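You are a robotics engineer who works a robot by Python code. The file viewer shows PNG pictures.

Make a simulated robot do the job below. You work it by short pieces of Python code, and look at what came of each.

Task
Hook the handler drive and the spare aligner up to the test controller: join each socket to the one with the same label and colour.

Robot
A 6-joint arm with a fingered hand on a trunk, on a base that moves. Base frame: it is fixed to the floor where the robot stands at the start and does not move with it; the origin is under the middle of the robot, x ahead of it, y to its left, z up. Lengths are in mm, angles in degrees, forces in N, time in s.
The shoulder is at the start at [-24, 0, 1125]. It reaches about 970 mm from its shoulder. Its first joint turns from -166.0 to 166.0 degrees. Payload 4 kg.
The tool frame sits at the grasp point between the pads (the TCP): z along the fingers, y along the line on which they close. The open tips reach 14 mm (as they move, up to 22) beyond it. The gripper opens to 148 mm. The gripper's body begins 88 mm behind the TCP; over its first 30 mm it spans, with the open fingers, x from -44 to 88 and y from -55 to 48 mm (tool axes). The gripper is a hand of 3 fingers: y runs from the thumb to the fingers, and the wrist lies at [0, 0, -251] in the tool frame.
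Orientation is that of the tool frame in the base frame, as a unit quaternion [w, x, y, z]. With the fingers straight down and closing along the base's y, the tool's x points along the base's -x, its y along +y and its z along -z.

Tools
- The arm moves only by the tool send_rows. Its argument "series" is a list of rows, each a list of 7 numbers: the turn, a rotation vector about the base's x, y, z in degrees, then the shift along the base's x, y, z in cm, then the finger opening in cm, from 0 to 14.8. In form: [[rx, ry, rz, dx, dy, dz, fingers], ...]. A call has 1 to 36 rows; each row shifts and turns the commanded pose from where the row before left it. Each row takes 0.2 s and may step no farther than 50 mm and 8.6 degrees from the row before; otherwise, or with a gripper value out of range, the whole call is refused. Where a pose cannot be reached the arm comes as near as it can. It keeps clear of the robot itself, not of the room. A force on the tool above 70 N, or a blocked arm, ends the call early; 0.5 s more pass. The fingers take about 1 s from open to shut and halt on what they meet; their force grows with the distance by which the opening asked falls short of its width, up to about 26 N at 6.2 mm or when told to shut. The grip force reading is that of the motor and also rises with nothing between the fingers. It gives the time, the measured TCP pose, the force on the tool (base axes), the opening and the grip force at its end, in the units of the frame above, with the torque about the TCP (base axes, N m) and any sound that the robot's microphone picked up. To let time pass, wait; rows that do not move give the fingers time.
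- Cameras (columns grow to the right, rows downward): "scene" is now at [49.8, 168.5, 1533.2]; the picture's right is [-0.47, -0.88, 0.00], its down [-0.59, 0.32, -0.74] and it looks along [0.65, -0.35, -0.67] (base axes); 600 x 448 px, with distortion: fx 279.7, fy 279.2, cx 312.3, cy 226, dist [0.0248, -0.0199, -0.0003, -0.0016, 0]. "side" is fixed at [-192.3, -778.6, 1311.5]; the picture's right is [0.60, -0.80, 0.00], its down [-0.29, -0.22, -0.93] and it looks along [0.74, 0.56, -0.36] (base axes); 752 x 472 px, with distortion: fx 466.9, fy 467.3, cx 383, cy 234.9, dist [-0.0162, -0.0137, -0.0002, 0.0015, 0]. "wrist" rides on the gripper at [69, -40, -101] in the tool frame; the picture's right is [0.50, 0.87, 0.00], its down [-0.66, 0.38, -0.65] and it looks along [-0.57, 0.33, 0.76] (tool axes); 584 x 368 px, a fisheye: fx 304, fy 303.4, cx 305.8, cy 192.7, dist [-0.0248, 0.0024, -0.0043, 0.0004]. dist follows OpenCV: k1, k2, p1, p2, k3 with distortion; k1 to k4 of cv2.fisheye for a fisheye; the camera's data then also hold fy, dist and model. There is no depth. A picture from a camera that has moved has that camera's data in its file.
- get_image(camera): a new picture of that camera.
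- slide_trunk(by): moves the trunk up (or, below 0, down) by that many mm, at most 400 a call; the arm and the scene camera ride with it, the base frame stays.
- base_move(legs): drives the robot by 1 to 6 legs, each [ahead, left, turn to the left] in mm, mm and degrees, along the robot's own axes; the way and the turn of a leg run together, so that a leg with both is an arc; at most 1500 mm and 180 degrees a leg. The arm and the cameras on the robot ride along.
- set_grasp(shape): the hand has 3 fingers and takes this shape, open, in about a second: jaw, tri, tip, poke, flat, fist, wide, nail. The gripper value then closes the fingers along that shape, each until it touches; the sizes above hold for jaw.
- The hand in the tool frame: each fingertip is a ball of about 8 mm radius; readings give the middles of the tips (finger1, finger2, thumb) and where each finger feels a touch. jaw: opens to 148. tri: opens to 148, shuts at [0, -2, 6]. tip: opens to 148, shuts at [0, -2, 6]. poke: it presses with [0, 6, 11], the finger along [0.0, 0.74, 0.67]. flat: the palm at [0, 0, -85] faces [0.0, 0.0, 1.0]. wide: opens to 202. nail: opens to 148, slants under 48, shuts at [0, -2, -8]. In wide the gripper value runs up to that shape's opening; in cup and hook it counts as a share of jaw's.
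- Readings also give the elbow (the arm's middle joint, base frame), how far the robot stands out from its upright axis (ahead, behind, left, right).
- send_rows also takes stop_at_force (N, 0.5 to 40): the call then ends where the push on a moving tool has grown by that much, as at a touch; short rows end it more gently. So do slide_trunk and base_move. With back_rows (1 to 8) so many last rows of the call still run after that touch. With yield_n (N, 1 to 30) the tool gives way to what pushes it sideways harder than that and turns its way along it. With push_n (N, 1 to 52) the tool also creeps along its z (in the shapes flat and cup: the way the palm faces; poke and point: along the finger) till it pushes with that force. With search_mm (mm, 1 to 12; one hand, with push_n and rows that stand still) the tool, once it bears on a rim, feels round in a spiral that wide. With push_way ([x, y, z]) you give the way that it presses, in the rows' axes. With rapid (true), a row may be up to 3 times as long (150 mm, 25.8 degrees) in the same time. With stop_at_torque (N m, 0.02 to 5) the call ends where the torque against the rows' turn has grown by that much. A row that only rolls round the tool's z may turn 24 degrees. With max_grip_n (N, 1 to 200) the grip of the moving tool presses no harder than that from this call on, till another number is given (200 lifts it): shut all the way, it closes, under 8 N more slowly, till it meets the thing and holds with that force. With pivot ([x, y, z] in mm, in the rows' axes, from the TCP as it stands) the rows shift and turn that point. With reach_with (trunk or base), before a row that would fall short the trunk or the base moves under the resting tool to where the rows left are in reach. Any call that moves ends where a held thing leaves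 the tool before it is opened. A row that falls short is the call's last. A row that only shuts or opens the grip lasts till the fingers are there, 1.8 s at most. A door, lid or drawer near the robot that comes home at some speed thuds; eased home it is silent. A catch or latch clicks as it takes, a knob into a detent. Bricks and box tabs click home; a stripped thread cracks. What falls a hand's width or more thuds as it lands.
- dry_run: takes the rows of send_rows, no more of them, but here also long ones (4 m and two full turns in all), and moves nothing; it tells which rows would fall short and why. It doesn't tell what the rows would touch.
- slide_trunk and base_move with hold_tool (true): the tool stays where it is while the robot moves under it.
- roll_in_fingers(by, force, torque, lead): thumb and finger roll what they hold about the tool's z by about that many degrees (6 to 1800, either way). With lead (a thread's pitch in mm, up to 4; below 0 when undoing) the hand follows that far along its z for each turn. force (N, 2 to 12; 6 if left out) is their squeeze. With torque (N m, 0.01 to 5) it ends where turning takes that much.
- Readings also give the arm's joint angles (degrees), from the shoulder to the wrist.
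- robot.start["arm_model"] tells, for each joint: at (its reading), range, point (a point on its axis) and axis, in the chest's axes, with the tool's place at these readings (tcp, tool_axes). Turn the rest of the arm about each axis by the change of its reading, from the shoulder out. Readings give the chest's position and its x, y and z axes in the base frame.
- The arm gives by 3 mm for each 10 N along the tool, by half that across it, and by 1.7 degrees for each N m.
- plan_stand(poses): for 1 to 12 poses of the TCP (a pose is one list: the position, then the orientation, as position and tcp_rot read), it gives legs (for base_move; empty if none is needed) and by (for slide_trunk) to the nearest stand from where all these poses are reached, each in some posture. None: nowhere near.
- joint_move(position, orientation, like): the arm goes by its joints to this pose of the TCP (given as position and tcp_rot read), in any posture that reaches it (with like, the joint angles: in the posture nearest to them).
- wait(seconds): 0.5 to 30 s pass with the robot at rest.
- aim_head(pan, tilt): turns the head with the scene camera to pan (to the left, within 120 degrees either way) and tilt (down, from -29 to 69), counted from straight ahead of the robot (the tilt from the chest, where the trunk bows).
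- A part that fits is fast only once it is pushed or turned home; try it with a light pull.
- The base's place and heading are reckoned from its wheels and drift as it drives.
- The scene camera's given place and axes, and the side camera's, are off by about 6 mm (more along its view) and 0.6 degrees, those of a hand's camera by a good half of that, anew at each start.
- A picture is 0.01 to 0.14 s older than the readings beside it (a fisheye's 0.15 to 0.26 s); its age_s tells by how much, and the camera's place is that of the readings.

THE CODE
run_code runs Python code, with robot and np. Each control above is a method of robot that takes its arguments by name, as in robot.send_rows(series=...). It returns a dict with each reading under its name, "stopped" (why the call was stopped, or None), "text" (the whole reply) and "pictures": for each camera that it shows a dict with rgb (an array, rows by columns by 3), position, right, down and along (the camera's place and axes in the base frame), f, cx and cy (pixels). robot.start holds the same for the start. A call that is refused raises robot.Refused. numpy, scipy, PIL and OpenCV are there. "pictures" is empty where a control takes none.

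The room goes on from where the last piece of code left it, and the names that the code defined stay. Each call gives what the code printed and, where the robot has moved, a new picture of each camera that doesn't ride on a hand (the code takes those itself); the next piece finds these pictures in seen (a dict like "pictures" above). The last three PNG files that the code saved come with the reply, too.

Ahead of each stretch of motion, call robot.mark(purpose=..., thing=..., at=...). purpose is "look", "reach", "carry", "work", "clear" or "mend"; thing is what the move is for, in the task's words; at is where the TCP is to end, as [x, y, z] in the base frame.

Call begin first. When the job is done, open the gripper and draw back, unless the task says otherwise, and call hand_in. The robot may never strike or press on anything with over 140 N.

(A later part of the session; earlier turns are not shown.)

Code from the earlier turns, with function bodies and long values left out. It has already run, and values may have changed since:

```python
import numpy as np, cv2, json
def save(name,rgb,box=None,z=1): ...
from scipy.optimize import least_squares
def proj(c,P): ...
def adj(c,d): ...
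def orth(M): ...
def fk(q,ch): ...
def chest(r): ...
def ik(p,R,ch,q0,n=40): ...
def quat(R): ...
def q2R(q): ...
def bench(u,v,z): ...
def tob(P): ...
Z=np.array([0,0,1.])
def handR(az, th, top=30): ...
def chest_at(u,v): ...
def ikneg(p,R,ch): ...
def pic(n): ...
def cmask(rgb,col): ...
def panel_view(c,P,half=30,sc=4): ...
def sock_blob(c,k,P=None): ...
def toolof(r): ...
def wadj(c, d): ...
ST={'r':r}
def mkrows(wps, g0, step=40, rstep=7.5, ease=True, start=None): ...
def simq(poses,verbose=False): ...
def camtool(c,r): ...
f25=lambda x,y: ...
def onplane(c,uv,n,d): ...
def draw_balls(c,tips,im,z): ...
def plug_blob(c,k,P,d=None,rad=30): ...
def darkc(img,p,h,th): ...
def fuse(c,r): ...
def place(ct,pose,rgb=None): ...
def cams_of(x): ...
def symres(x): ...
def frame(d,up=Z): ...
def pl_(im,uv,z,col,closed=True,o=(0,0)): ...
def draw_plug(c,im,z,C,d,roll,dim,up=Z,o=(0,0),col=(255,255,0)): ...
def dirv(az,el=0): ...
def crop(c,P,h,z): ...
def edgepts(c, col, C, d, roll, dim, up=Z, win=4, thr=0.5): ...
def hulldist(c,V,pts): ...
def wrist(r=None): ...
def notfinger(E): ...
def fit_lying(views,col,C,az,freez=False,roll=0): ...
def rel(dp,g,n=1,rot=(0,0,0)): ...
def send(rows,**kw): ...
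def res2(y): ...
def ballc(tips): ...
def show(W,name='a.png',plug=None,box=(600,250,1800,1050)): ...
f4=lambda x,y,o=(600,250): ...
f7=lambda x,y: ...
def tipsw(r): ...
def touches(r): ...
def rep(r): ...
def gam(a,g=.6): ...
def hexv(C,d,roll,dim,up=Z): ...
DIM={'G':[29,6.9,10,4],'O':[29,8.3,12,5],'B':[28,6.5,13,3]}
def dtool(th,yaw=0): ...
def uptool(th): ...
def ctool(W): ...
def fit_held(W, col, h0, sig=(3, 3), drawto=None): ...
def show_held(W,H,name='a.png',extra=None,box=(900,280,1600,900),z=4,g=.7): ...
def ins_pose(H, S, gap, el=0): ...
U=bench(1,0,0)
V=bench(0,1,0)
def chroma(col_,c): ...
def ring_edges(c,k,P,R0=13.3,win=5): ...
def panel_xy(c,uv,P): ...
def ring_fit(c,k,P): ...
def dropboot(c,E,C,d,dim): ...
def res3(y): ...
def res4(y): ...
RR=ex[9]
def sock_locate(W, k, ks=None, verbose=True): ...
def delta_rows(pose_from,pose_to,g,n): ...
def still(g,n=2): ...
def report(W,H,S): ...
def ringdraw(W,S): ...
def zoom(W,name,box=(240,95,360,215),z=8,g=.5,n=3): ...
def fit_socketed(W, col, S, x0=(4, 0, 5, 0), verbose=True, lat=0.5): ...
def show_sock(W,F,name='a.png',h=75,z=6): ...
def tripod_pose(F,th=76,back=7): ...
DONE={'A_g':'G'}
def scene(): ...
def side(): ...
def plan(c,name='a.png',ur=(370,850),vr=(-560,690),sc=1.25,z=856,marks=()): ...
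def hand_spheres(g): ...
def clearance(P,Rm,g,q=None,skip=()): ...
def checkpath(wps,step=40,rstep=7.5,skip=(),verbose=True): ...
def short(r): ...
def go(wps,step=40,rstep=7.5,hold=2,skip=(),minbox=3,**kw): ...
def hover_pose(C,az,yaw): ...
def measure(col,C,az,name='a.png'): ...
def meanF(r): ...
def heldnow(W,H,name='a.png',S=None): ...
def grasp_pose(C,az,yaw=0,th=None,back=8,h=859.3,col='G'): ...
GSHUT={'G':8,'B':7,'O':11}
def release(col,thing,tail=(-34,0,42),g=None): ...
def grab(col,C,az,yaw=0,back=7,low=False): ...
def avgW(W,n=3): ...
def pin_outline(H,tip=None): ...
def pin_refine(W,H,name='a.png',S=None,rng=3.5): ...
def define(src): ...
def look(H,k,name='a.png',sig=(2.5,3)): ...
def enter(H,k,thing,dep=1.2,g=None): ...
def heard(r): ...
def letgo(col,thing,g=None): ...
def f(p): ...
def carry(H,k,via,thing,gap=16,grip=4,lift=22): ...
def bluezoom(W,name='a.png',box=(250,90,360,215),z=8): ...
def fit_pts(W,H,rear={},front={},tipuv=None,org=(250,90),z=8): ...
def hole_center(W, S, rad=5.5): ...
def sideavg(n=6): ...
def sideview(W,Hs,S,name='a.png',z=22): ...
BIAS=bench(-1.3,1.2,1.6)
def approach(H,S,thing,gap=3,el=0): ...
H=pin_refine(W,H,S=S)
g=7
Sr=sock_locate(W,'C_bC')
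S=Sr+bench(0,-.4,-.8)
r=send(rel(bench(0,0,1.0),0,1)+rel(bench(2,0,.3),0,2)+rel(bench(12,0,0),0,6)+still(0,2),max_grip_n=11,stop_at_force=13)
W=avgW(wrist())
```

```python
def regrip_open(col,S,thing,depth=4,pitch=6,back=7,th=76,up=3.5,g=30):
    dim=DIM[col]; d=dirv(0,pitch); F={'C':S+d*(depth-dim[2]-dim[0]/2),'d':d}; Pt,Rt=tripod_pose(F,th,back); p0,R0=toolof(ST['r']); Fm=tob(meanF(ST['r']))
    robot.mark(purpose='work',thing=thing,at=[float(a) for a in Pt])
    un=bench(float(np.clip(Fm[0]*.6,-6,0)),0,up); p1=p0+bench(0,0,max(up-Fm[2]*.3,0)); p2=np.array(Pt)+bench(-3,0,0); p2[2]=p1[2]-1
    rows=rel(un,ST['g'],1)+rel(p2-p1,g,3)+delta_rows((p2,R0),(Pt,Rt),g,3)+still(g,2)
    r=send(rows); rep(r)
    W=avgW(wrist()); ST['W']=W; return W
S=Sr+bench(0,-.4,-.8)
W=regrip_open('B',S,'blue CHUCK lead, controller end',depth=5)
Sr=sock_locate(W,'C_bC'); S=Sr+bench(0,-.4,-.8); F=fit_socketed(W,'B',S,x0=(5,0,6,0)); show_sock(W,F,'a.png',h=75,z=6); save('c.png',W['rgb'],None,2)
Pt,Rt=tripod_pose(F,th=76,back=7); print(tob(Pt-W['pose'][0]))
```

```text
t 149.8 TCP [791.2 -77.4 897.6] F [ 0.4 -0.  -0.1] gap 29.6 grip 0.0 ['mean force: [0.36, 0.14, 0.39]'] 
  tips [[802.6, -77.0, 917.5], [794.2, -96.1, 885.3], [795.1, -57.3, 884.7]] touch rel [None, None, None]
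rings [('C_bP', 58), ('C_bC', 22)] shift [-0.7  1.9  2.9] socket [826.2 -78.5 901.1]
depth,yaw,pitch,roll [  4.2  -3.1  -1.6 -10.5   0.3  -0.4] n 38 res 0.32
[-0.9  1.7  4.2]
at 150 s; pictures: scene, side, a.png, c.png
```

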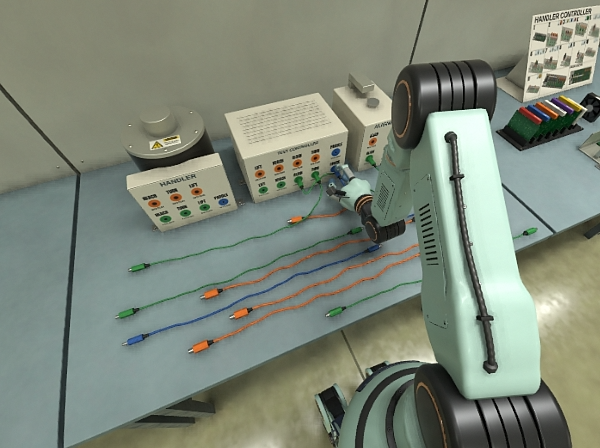

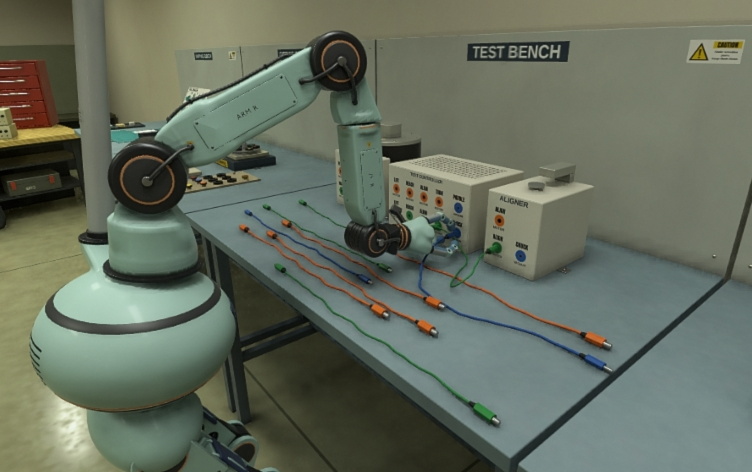

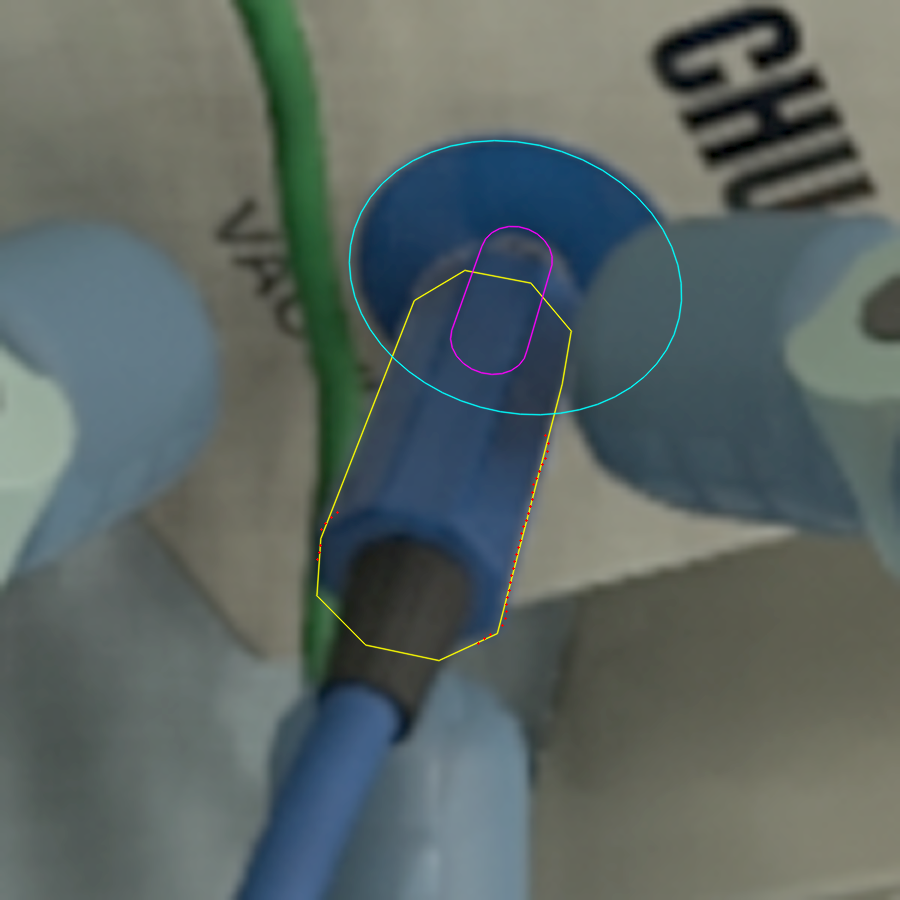

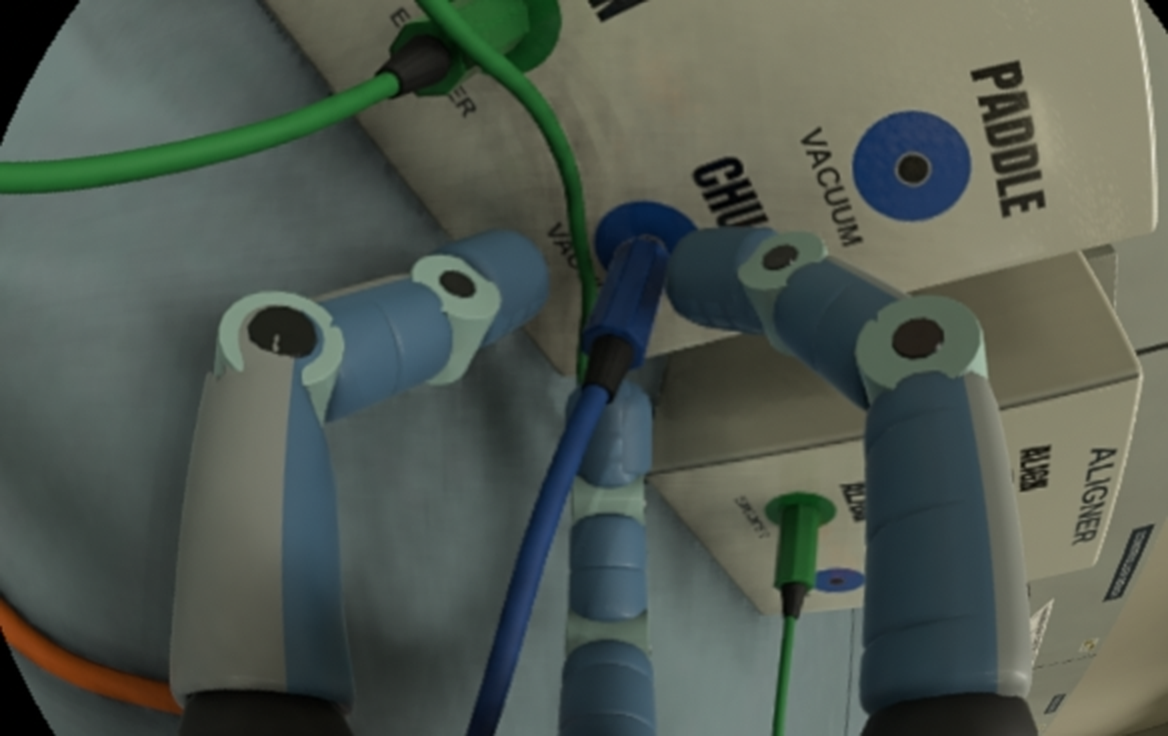

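```python
r=send(rel(bench(1.5,.3,2.7),0,1)+still(0,4),max_grip_n=5); rep(r); print('F',tob(meanF(r)))
Fm=tob(meanF(r)); dv,dz=np.clip(Fm[1]*.8,-1.5,1.5),np.clip(Fm[2]*.8,-1.5,1.5)+.8
r=send(rel(bench(1,dv,dz),0,1)+rel(bench(12,0,0),0,6)+still(0,2),max_grip_n=18,stop_at_force=15); rep(r); print('F',tob(meanF(r)))
W=avgW(wrist()); ST['W']=W; bluezoom(W,'b.png')
```

```text
t 151.2 TCP [792.6 -78.2 899.5] F [0.2 0.7 0.5] gap 10.4 grip 3.0 ['mean force: [-0.02, 0.21, 0.44]'] 
  tips [[802.2, -79.5, 909.9], [796.9, -90.2, 890.9], [797.2, -67.8, 892.5]] touch rel [[-0.6, 0.0, -4.8], [-0.5, 5.2, 5.5], [-0.0, -5.3, 2.0]]
F [-0.1  0.2  0.4]
t 153.1 TCP [800.2 -78.5 901.9] F [-11.3   0.7   0.8] gap 10.7 grip 18.3 ['mean force: [-10.6, 4.97, 0.39]', 'heard: snap'] 
  tips [[807.6, -77.3, 911.2], [803.9, -89.1, 894.3], [804.2, -68.9, 895.7]] touch rel [[0.5, -1.3, -3.7], [-1.2, 3.7, 3.4], [-0.6, -5.4, 1.0]]
F [-11.5   2.3   0.4]
at 153 s; pictures: scene, side, b.png
```

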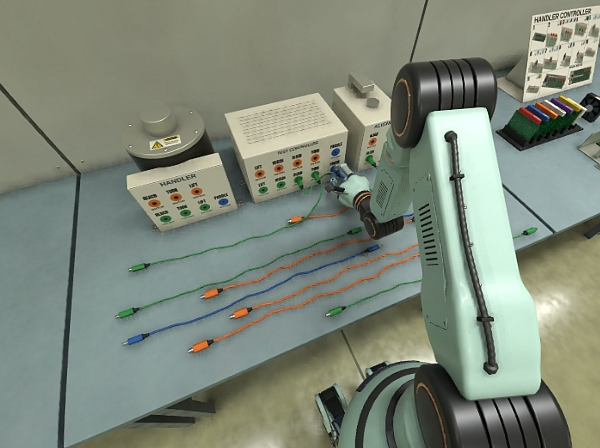

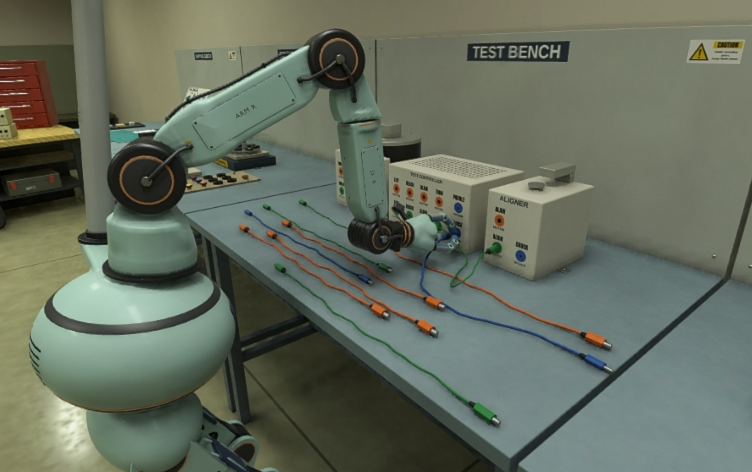

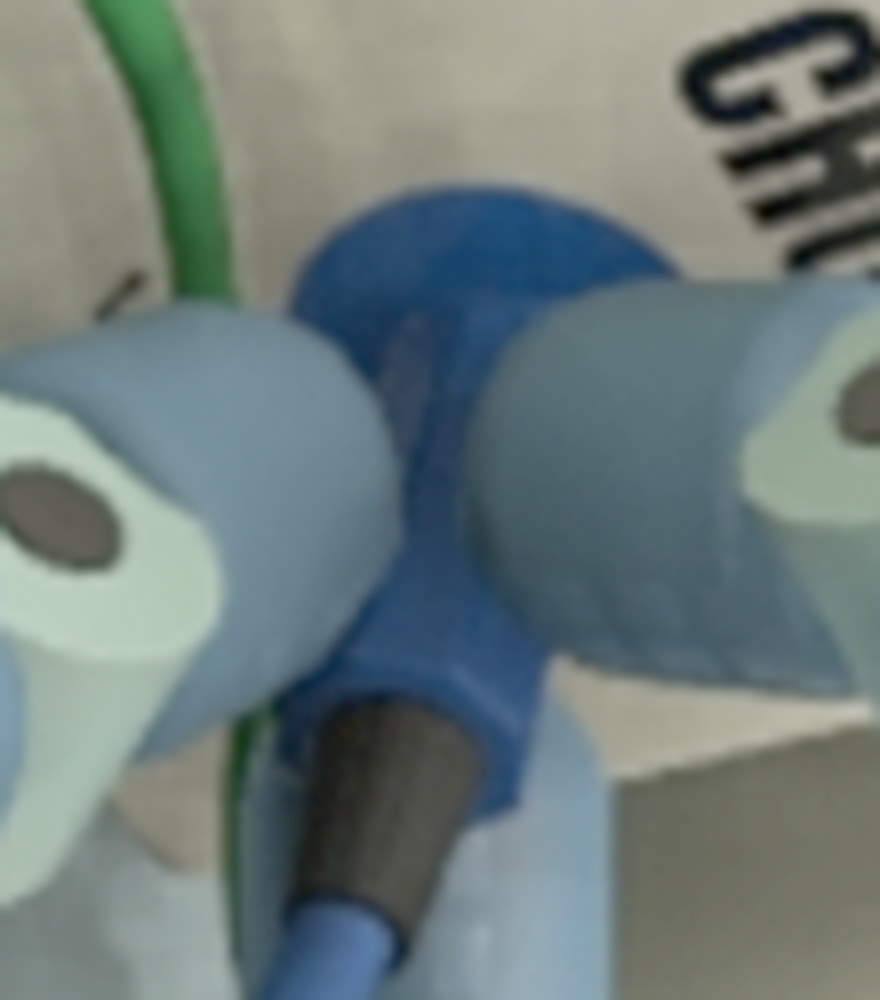

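```python
DONE['C_bC']='B'
sd=sideavg(); plan(sd,'a.png',(370,850),(-640,200),1.4)
```

```text
at 153 s; pictures: a.png
```

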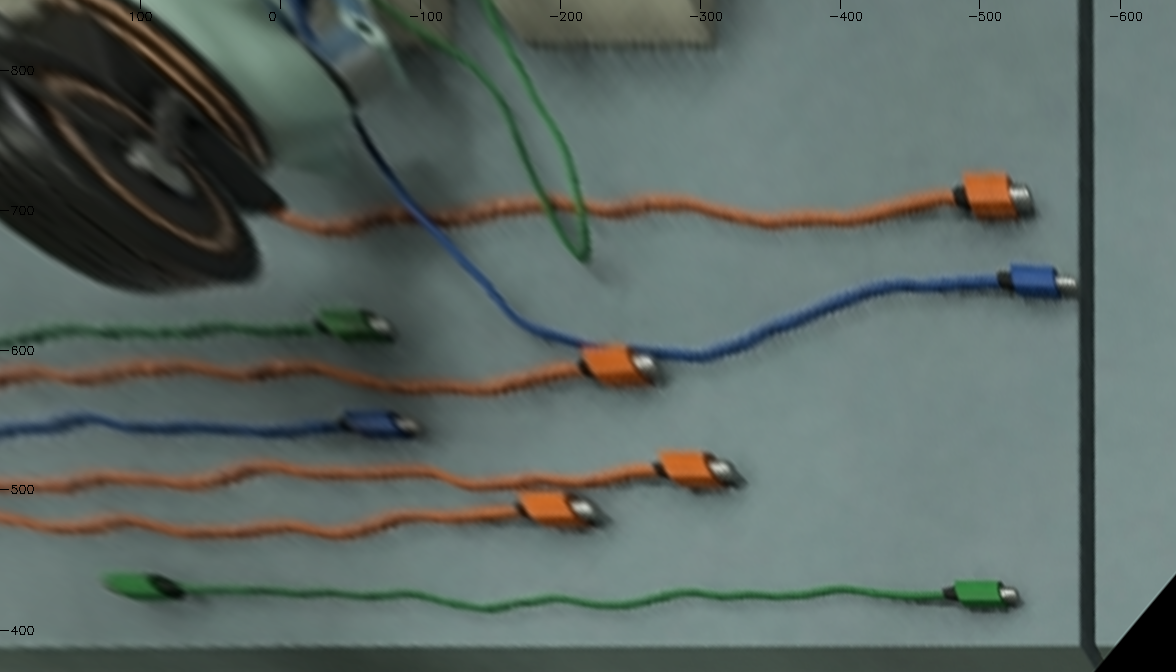

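```python
p,res,n=fit_lying([sd],'O',bench(710,-508,858.8),-88); print(tob(p[:3]),p[3],res,n)
C=p[:3]; az=-88
r=letgo('B','blue CHUCK lead')
def hover_pose(C,az,yaw=0,col='G',back=7):
    pg,Rg=grasp_pose(C,az,yaw,col=col,back=back); return pg-20*dirv(az+yaw)+18*Z,Rg
ph,Rh=hover_pose(C,az,0,'O')
robot.mark(purpose='reach',thing='orange ALIGN lead, aligner end',at=[float(a) for a in grasp_pose(C,az,col='O')[0]])
r=go([(bench(735,-85,935),handR(-3,66),32),(bench(715,-330,950),handR(-55,55),32),(ph,Rh,32)],step=42,rstep=8)
C2,az2=measure('O',C,az); save('c.png',ST['W']['rgb'],None,2)
```

```text
[ 706.  -508.9  858.8] -84.54888923287443 0.377867212533296 [41]
t 154.4 TCP [781.1 -77.7 902. ] F [ 0.5 -0.3 -1. ] gap 28.8 grip 0.1 [] 
14 rows {'box': (45.2, 'row', 0, np.int64(0)), 'table': (14.3, 'row', 13, np.int64(10)), 'plug': (16.7, 'row', 0, np.int64(10), 'C_bC')} J4 -20.0 97.0 J5 -30.0 J6 5.0 65.0 maxstep 14.0
t 158.0 TCP [ 703.2 -482.6  888.6] F [ 0.2  1.2 -0.2] gap 31.9 grip 0.1 ['mean force: [0.03, -0.43, 0.0]'] 
plug [ 704.5 -509.1  858.8] -89.7 moved [-1.5 -0.3 -0. ] n 100 res 0.22
at 158 s; pictures: scene, side, a.png, c.png
```

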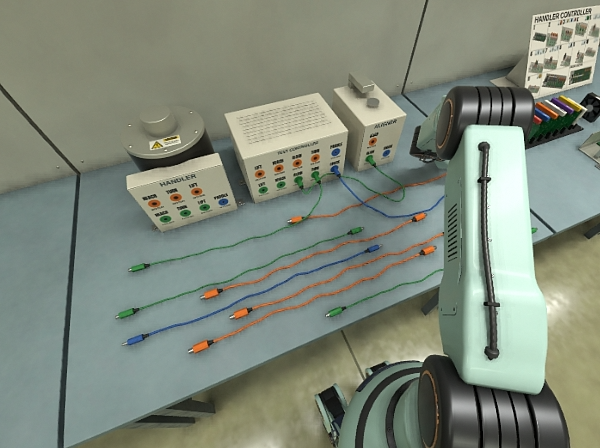

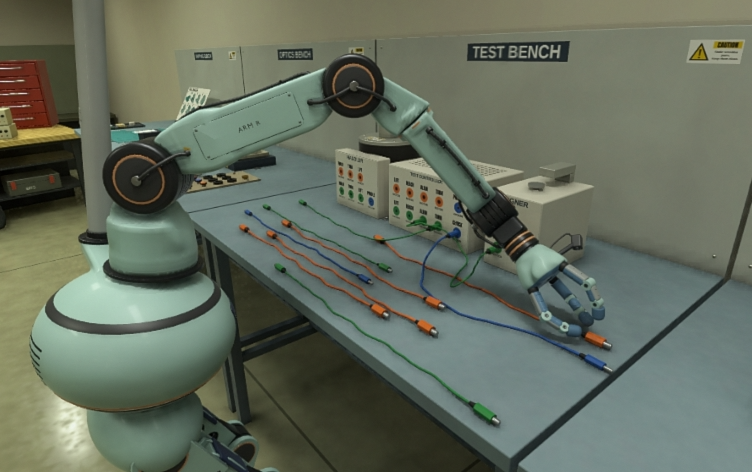

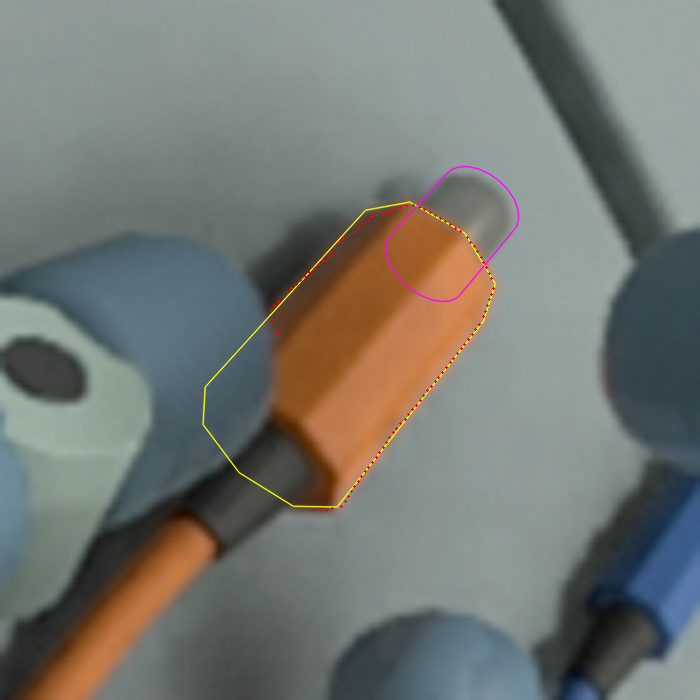

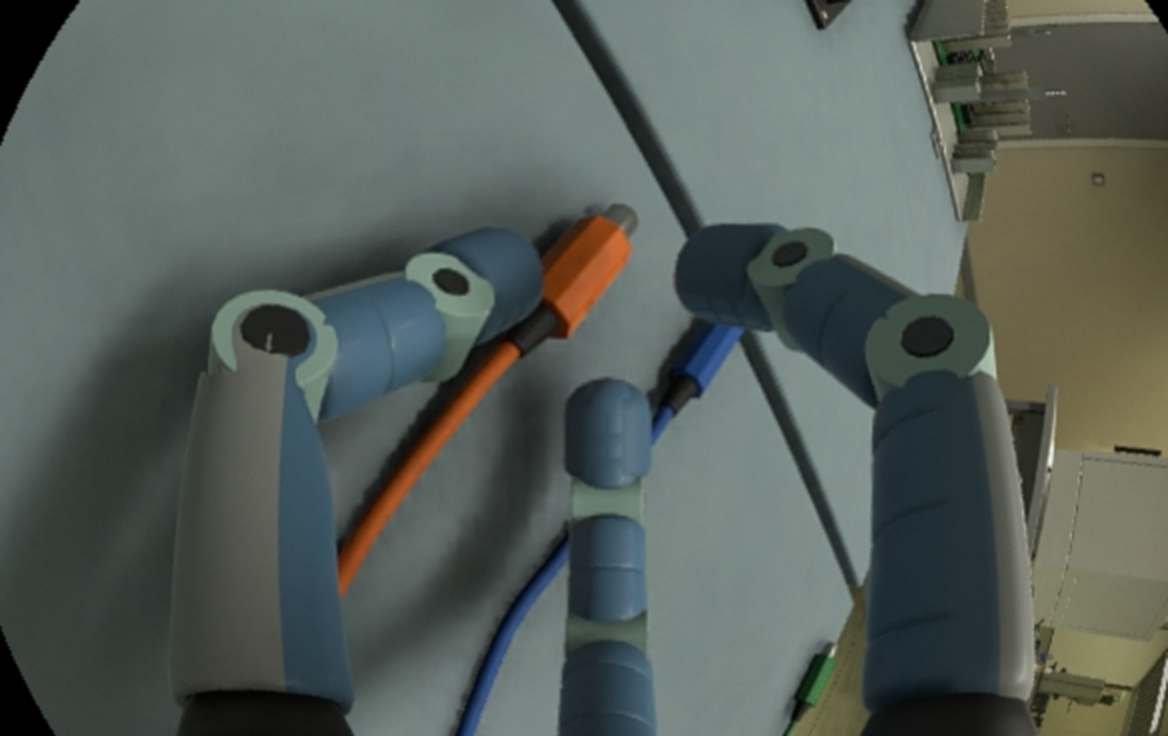

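```python
W=avgW(wrist()); zoom(W,'a.png',(250,90,330,180),11,.7)
```

```text
at 158 s; pictures: a.png
```

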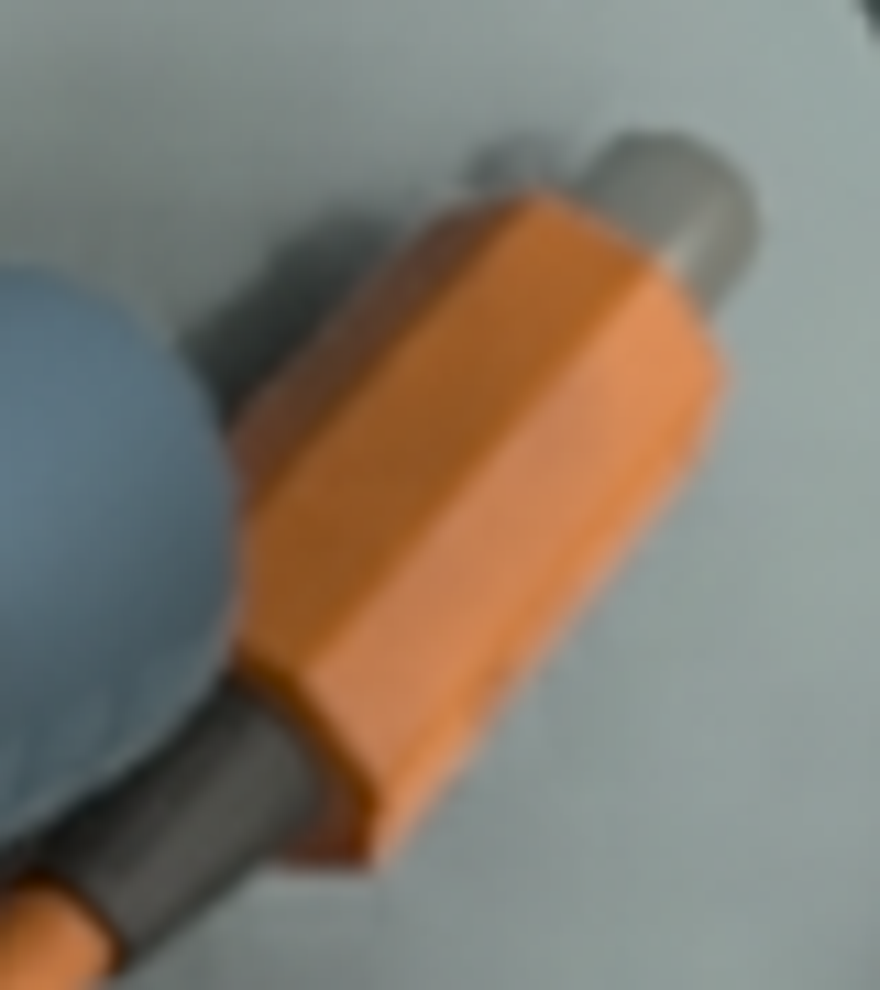

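```python
cvt=lambda a:np.array(a)/11+[250,90]-.5
rear=cvt([(296,672),(380,790),(378,868)]); ri=[1,2,3]
front=cvt([(440,213),(540,190),(655,255),(728,375),(705,455)]); fi=[7,0,1,2,3]
def f(p):
    C=bench(p[0],p[1],850.6+p[5]); Vx=hexv(C,dirv(p[2]),p[3],[p[4],p[5]]); return np.r_[(proj(W,Vx[ri])-rear).ravel(),(proj(W,Vx[8:][fi])-front).ravel()]
so=least_squares(f,[704,-509,-89,0,29,8.2]); print(so.x,so.fun.round(1)); p=so.x
C3=bench(p[0],p[1],850.6+p[5]); az3=p[2]
for pl,pr in((10,4.6),(11,4.6),(11,5),(12,5)):
    d=dirv(az3); a=np.cross(Z,d); an=np.linspace(0,2*np.pi,60); ring=pr*(np.cos(an)[:,None]*a+np.sin(an)[:,None]*Z)
    uv=(proj(W,C3+ring+d*(p[4]/2+pl))-[250,90]+.5)*11; print(pl,pr,'top',uv[:,1].min().round(),'right',uv[:,0].max().round(),(uv@[.66,-.75]).max().round(),(uv@[.75,.66]).max().round(),(uv@[.75,.66]).min().round())
print('seen: top 130 right 762',np.array([722,155])@[.66,-.75],np.array([740,280])@[.75,.66],np.array([590,165])@[.75,.66])
```

```text
[ 704.5 -508.8  -90.3   -2.3   29.9    8.2] [ 0.2 -0.1  0.3 -0.1 -0.5  0.2  0.1  0.1 -0.4  0.2  0.2  0.2  0.  -0.5  0.1  0.1]
10 4.6 top 146.0 right 755.0 341.0 742.0 562.0
11 4.6 top 135.0 right 765.0 356.0 741.0 563.0
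11 5 top 128.0 right 772.0 361.0 749.0 555.0
12 5 top 118.0 right 782.0 376.0 749.0 556.0
seen: top 130 right 762 360.27000000000004 739.8 551.4
at 158 s; pictures: none, as the robot has not moved
```

```python
DIM['O']=[29.9,8.2,11,4.8]; ST['pose']=W['pose']; GSHUT['O']=8
H=grab('O',C3,-90,0,back=7.5)
```

```text
t 159.6 TCP [ 707.  -500.6  871.2] F [0.7 0.1 7.4] gap 32.0 grip 0.1 ['mean force: [1.37, -1.04, 6.61]'] 
  tips [[706.5, -518.9, 888.6], [686.8, -498.4, 858.8], [726.7, -498.0, 859.0]] touch rel [None, [-3.8, -0.3, -9.5], [-0.4, -4.9, -9.3]]
t 160.7 TCP [ 705.5 -499.9  868.6] F [0.7 1.1 0.5] gap 14.7 grip 3.4 ['mean force: [1.04, -0.36, 1.73]'] 
  tips [[704.4, -510.1, 875.5], [690.1, -500.6, 859.6], [718.7, -500.8, 858.9]] touch rel [None, [5.7, 0.1, -0.1], [-5.9, -2.0, -2.6]]
held [ 7.8  0.1 -0.3 57.7 -0.1  1.3] n 47 res 0.42
at 161 s; pictures: scene, side, a.png, c.png
```

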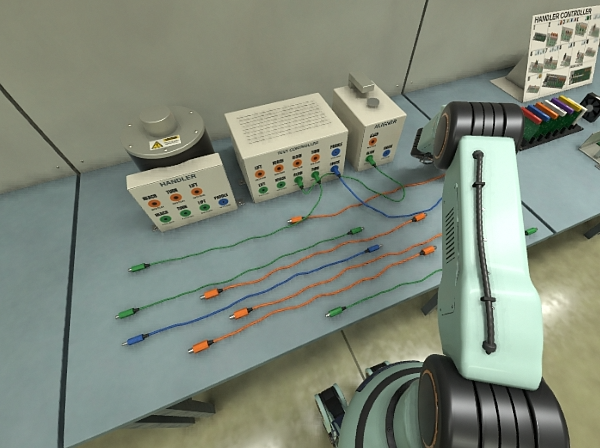

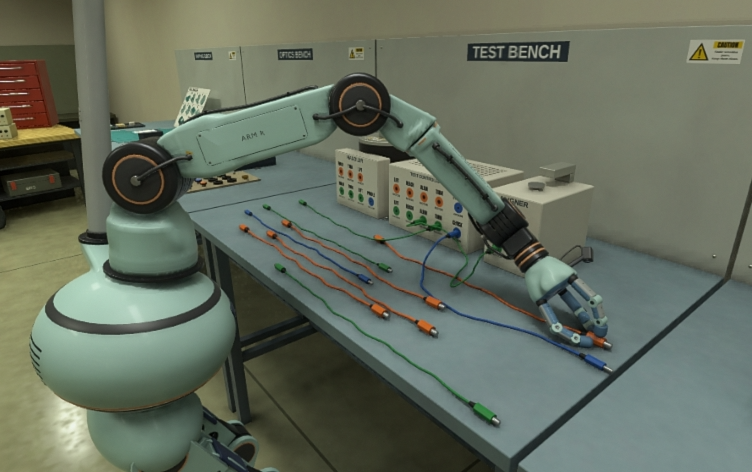

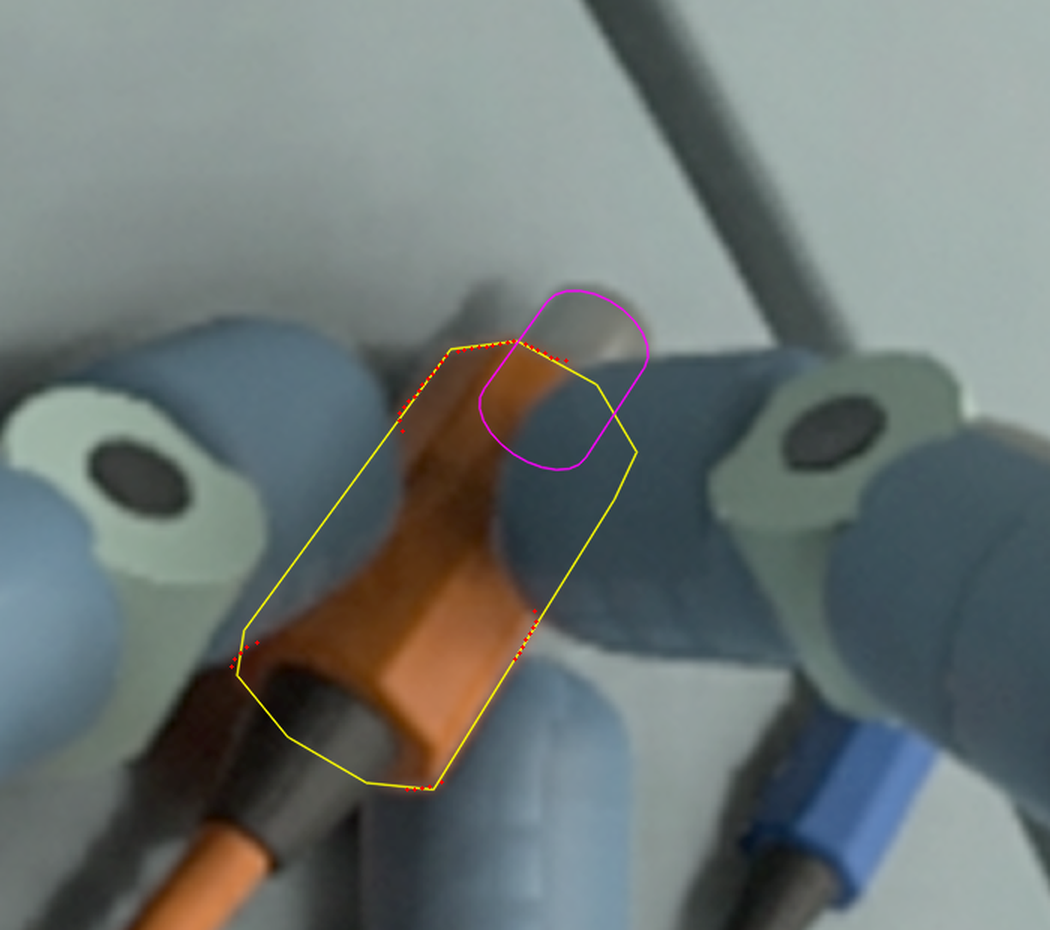

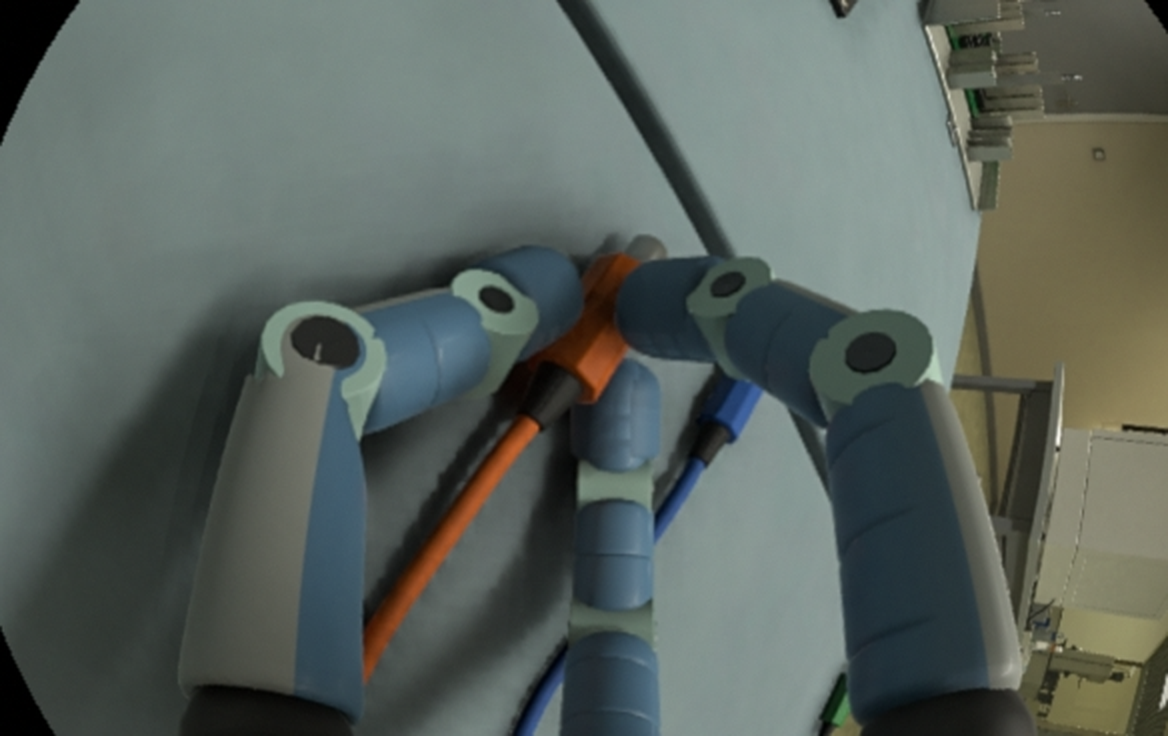

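```python
H,S=carry(H,'A_o',[(bench(715,-400,935),handR(-55,55)),(bench(742,-255,972),handR(-12,55))],'orange ALIGN lead, aligner end',grip=7)
```

```text
15 rows {'box': (30.3, 'row', 14, np.int64(0)), 'table': (19.1, 'row', 0, np.int64(10)), 'plug': (55.1, 'row', 14, np.int64(10), 'A_g')} J4 -53.0 101.0 J5 -26.0 J6 0.0 90.0 maxstep 15.0
t 164.4 TCP [ 777.5 -201.9  973.3] F [-0.2  0.8 -0.1] gap 13.8 grip 2.5 ['mean force: [0.15, -0.06, 0.07]'] 
  tips [[785.6, -201.9, 980.0], [778.7, -216.7, 963.6], [778.9, -188.7, 963.7]] touch rel [None, [-0.4, 5.2, 0.4], [0.1, -6.0, 0.2]]
rings [('A_o', 47), ('A_g', 23)] shift [-0.6  0.5 -0.6] socket [ 826.4 -202.8  962.7]
held [ 8.2  0.3 -0.9 58.5  1.9  0.3] n 55 res 0.41
tip-socket [-13.4   1.1  -1.5] axis [57.3  1.9 -0.6]
pin shift px 0.0 0.0 score 2.57
tip-socket [-13.4   1.1  -1.5] axis [57.3  1.9 -0.6]
at 164 s; pictures: scene, side, a.png, c.png, b.png
```

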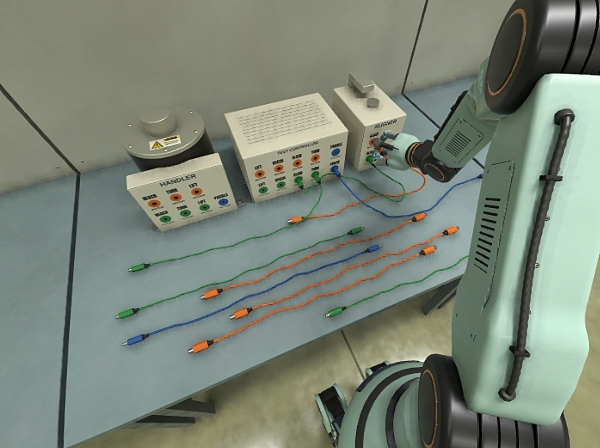

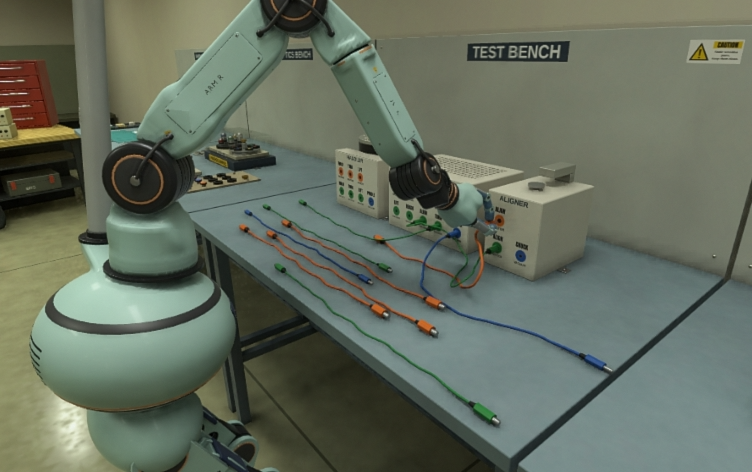

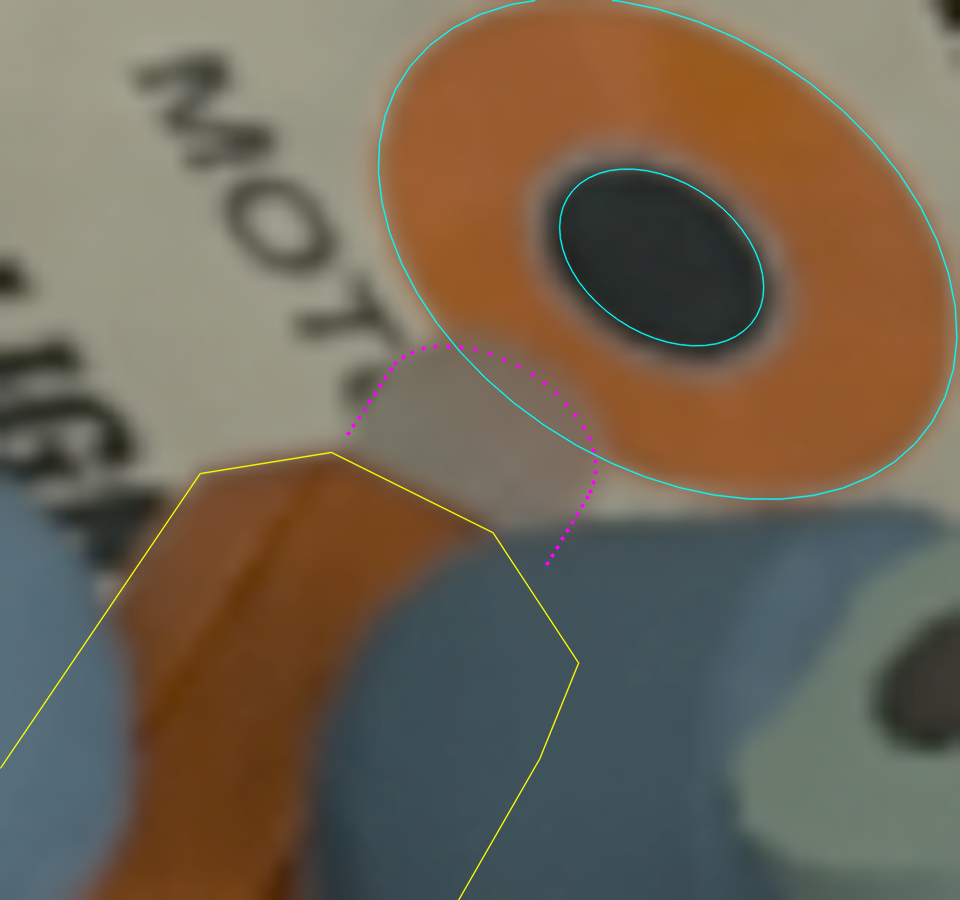

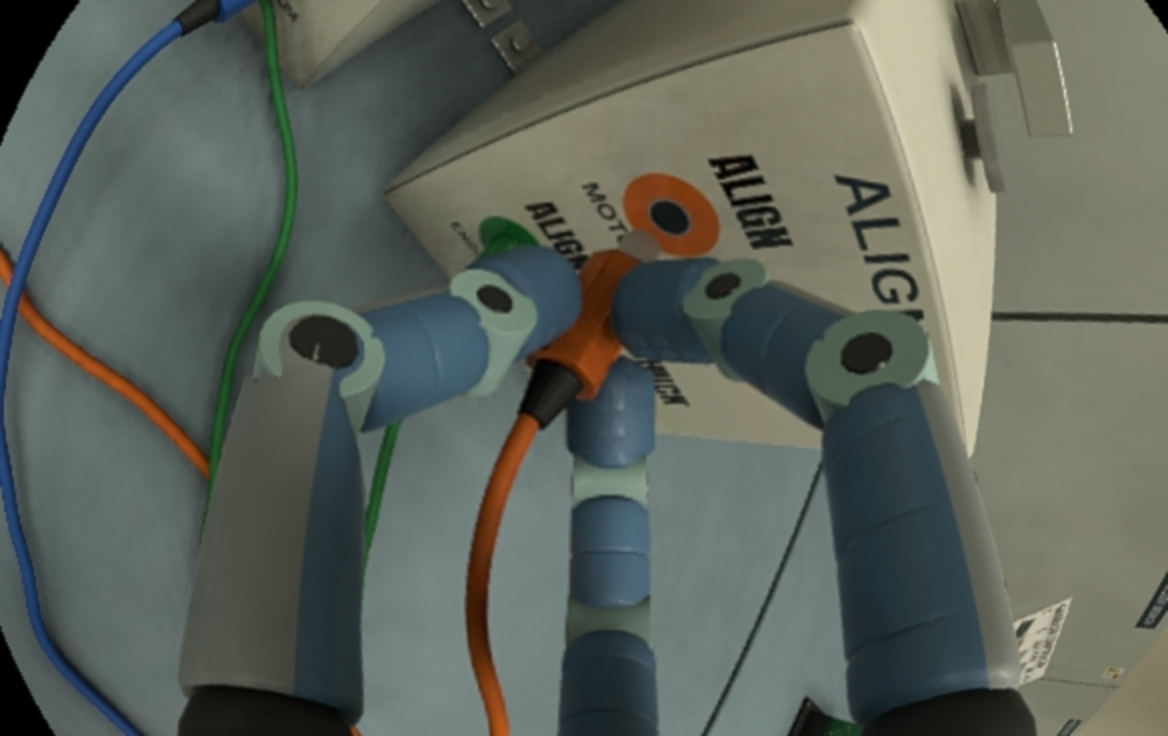

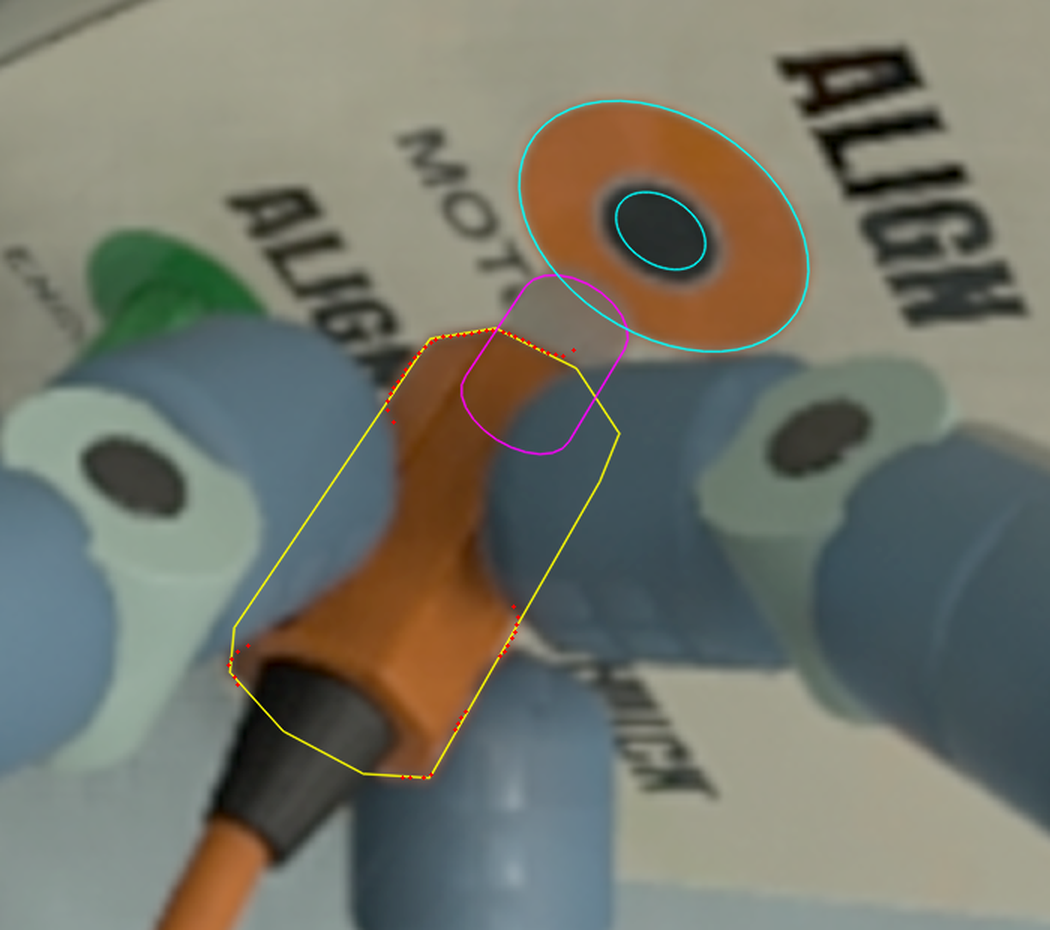

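```python
def sideview(W,Hs,S,name='a.png',z=20):
    c=sideavg(); uv=proj(c,S)[0].astype(int); o=uv-[28,20]; im=gam(cv2.resize(c['rgb'][o[1]:o[1]+40,o[0]:o[0]+46],None,fx=z,fy=z,interpolation=cv2.INTER_CUBIC),.7)
    an=np.linspace(0,2*np.pi,50); pl_(im,proj(c,S+RR*(np.cos(an)[:,None]*V+np.sin(an)[:,None]*Z)),z,(0,255,255),o=o); p_,R_=W['pose']
    for Hh,cc in zip(Hs,[(255,255,0),(255,0,0)]):
        dim=DIM[Hh['col']]; d,a,b=frame(R_@Hh['d']); ring=dim[3]*(np.cos(an)[:,None]*a+np.sin(an)[:,None]*b); T=p_+R_@Hh['tip']
        pl_(im,cv2.convexHull(proj(c,np.vstack([T+ring,T+ring-d*dim[2]])).astype(np.float32))[:,0],z,cc,o=o)
    save(name,im)
sideview(ST['W'],[H],S)
```

```text
at 164 s; pictures: a.png
```

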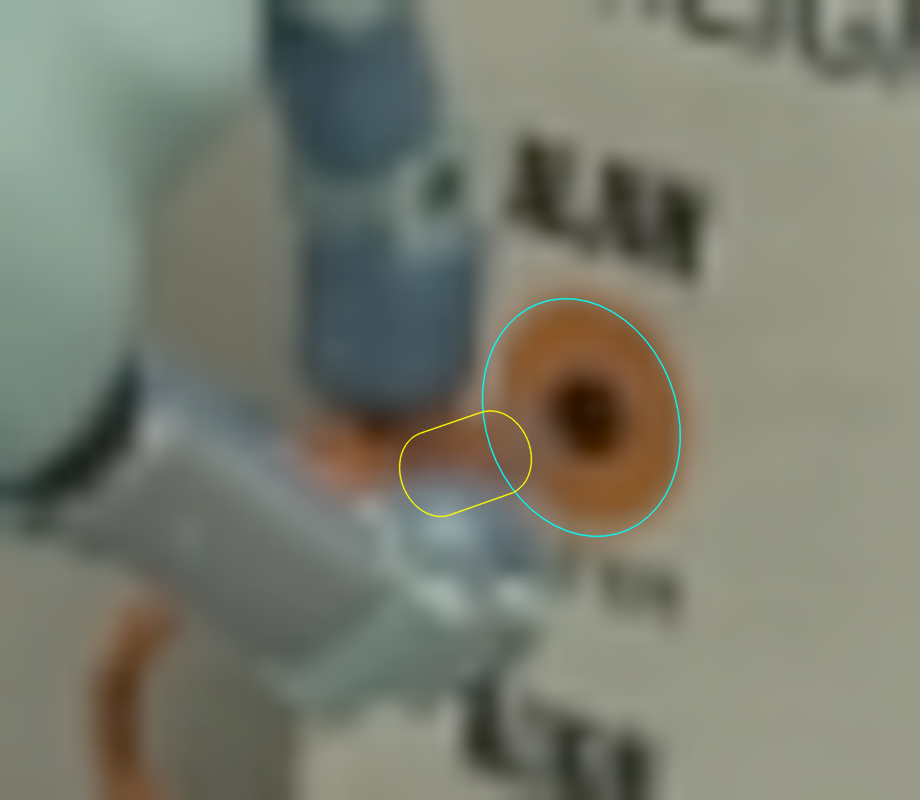

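```python
BI={'O':bench(-.5,.5,.6),'G':bench(-1.2,1.2,1.5),'B':bench(-1.3,1.4,1.8)}
def enter(H,k,thing,dep=2.0,el=0,S=None):
    col=H['col']; g=GSHUT[col]; W=ST['W']; S=(ST['S'] if S is None else S)+BI[col]
    robot.mark(purpose='work',thing=thing,at=[float(a) for a in ins_pose(H,S,-DIM[col][2])[0]])
    r=send(delta_rows(W['pose'],ins_pose(H,S,3,el),g,2)+rel(U*(3+dep),g,3)+still(g,2)); rep(r); print('F',tob(meanF(r)))
    return look(H,k)
H,S=enter(H,'A_o','orange ALIGN lead, aligner end')
```

```text
t 165.9 TCP [ 790.8 -200.6  976. ] F [-1.2 -0.7 -0.1] gap 14.3 grip 3.4 ['mean force: [-0.72, -0.26, 0.0]'] 
  tips [[798.8, -200.8, 982.7], [791.6, -215.4, 966.3], [792.6, -187.5, 966.4]] touch rel [None, [-0.3, 5.6, -0.4], [-0.5, -5.1, -0.4]]
F [-0.6 -0.4  0. ]
rings [('A_o', 33)] shift [-0.7  0.8  0.2] socket [ 826.2 -202.4  963.6]
held [ 8.3 -0.1 -0.8 60.3  2.4  4.6] n 44 res 0.29
tip-socket [0.4 0.5 0.2] axis [57.3  0.7 -2. ]
pin shift px -1.5 -0.25 score 1.29
tip-socket [ 0.1  1.  -0.4] axis [57.3  0.7 -2. ]
at 166 s; pictures: scene, side, a.png
```

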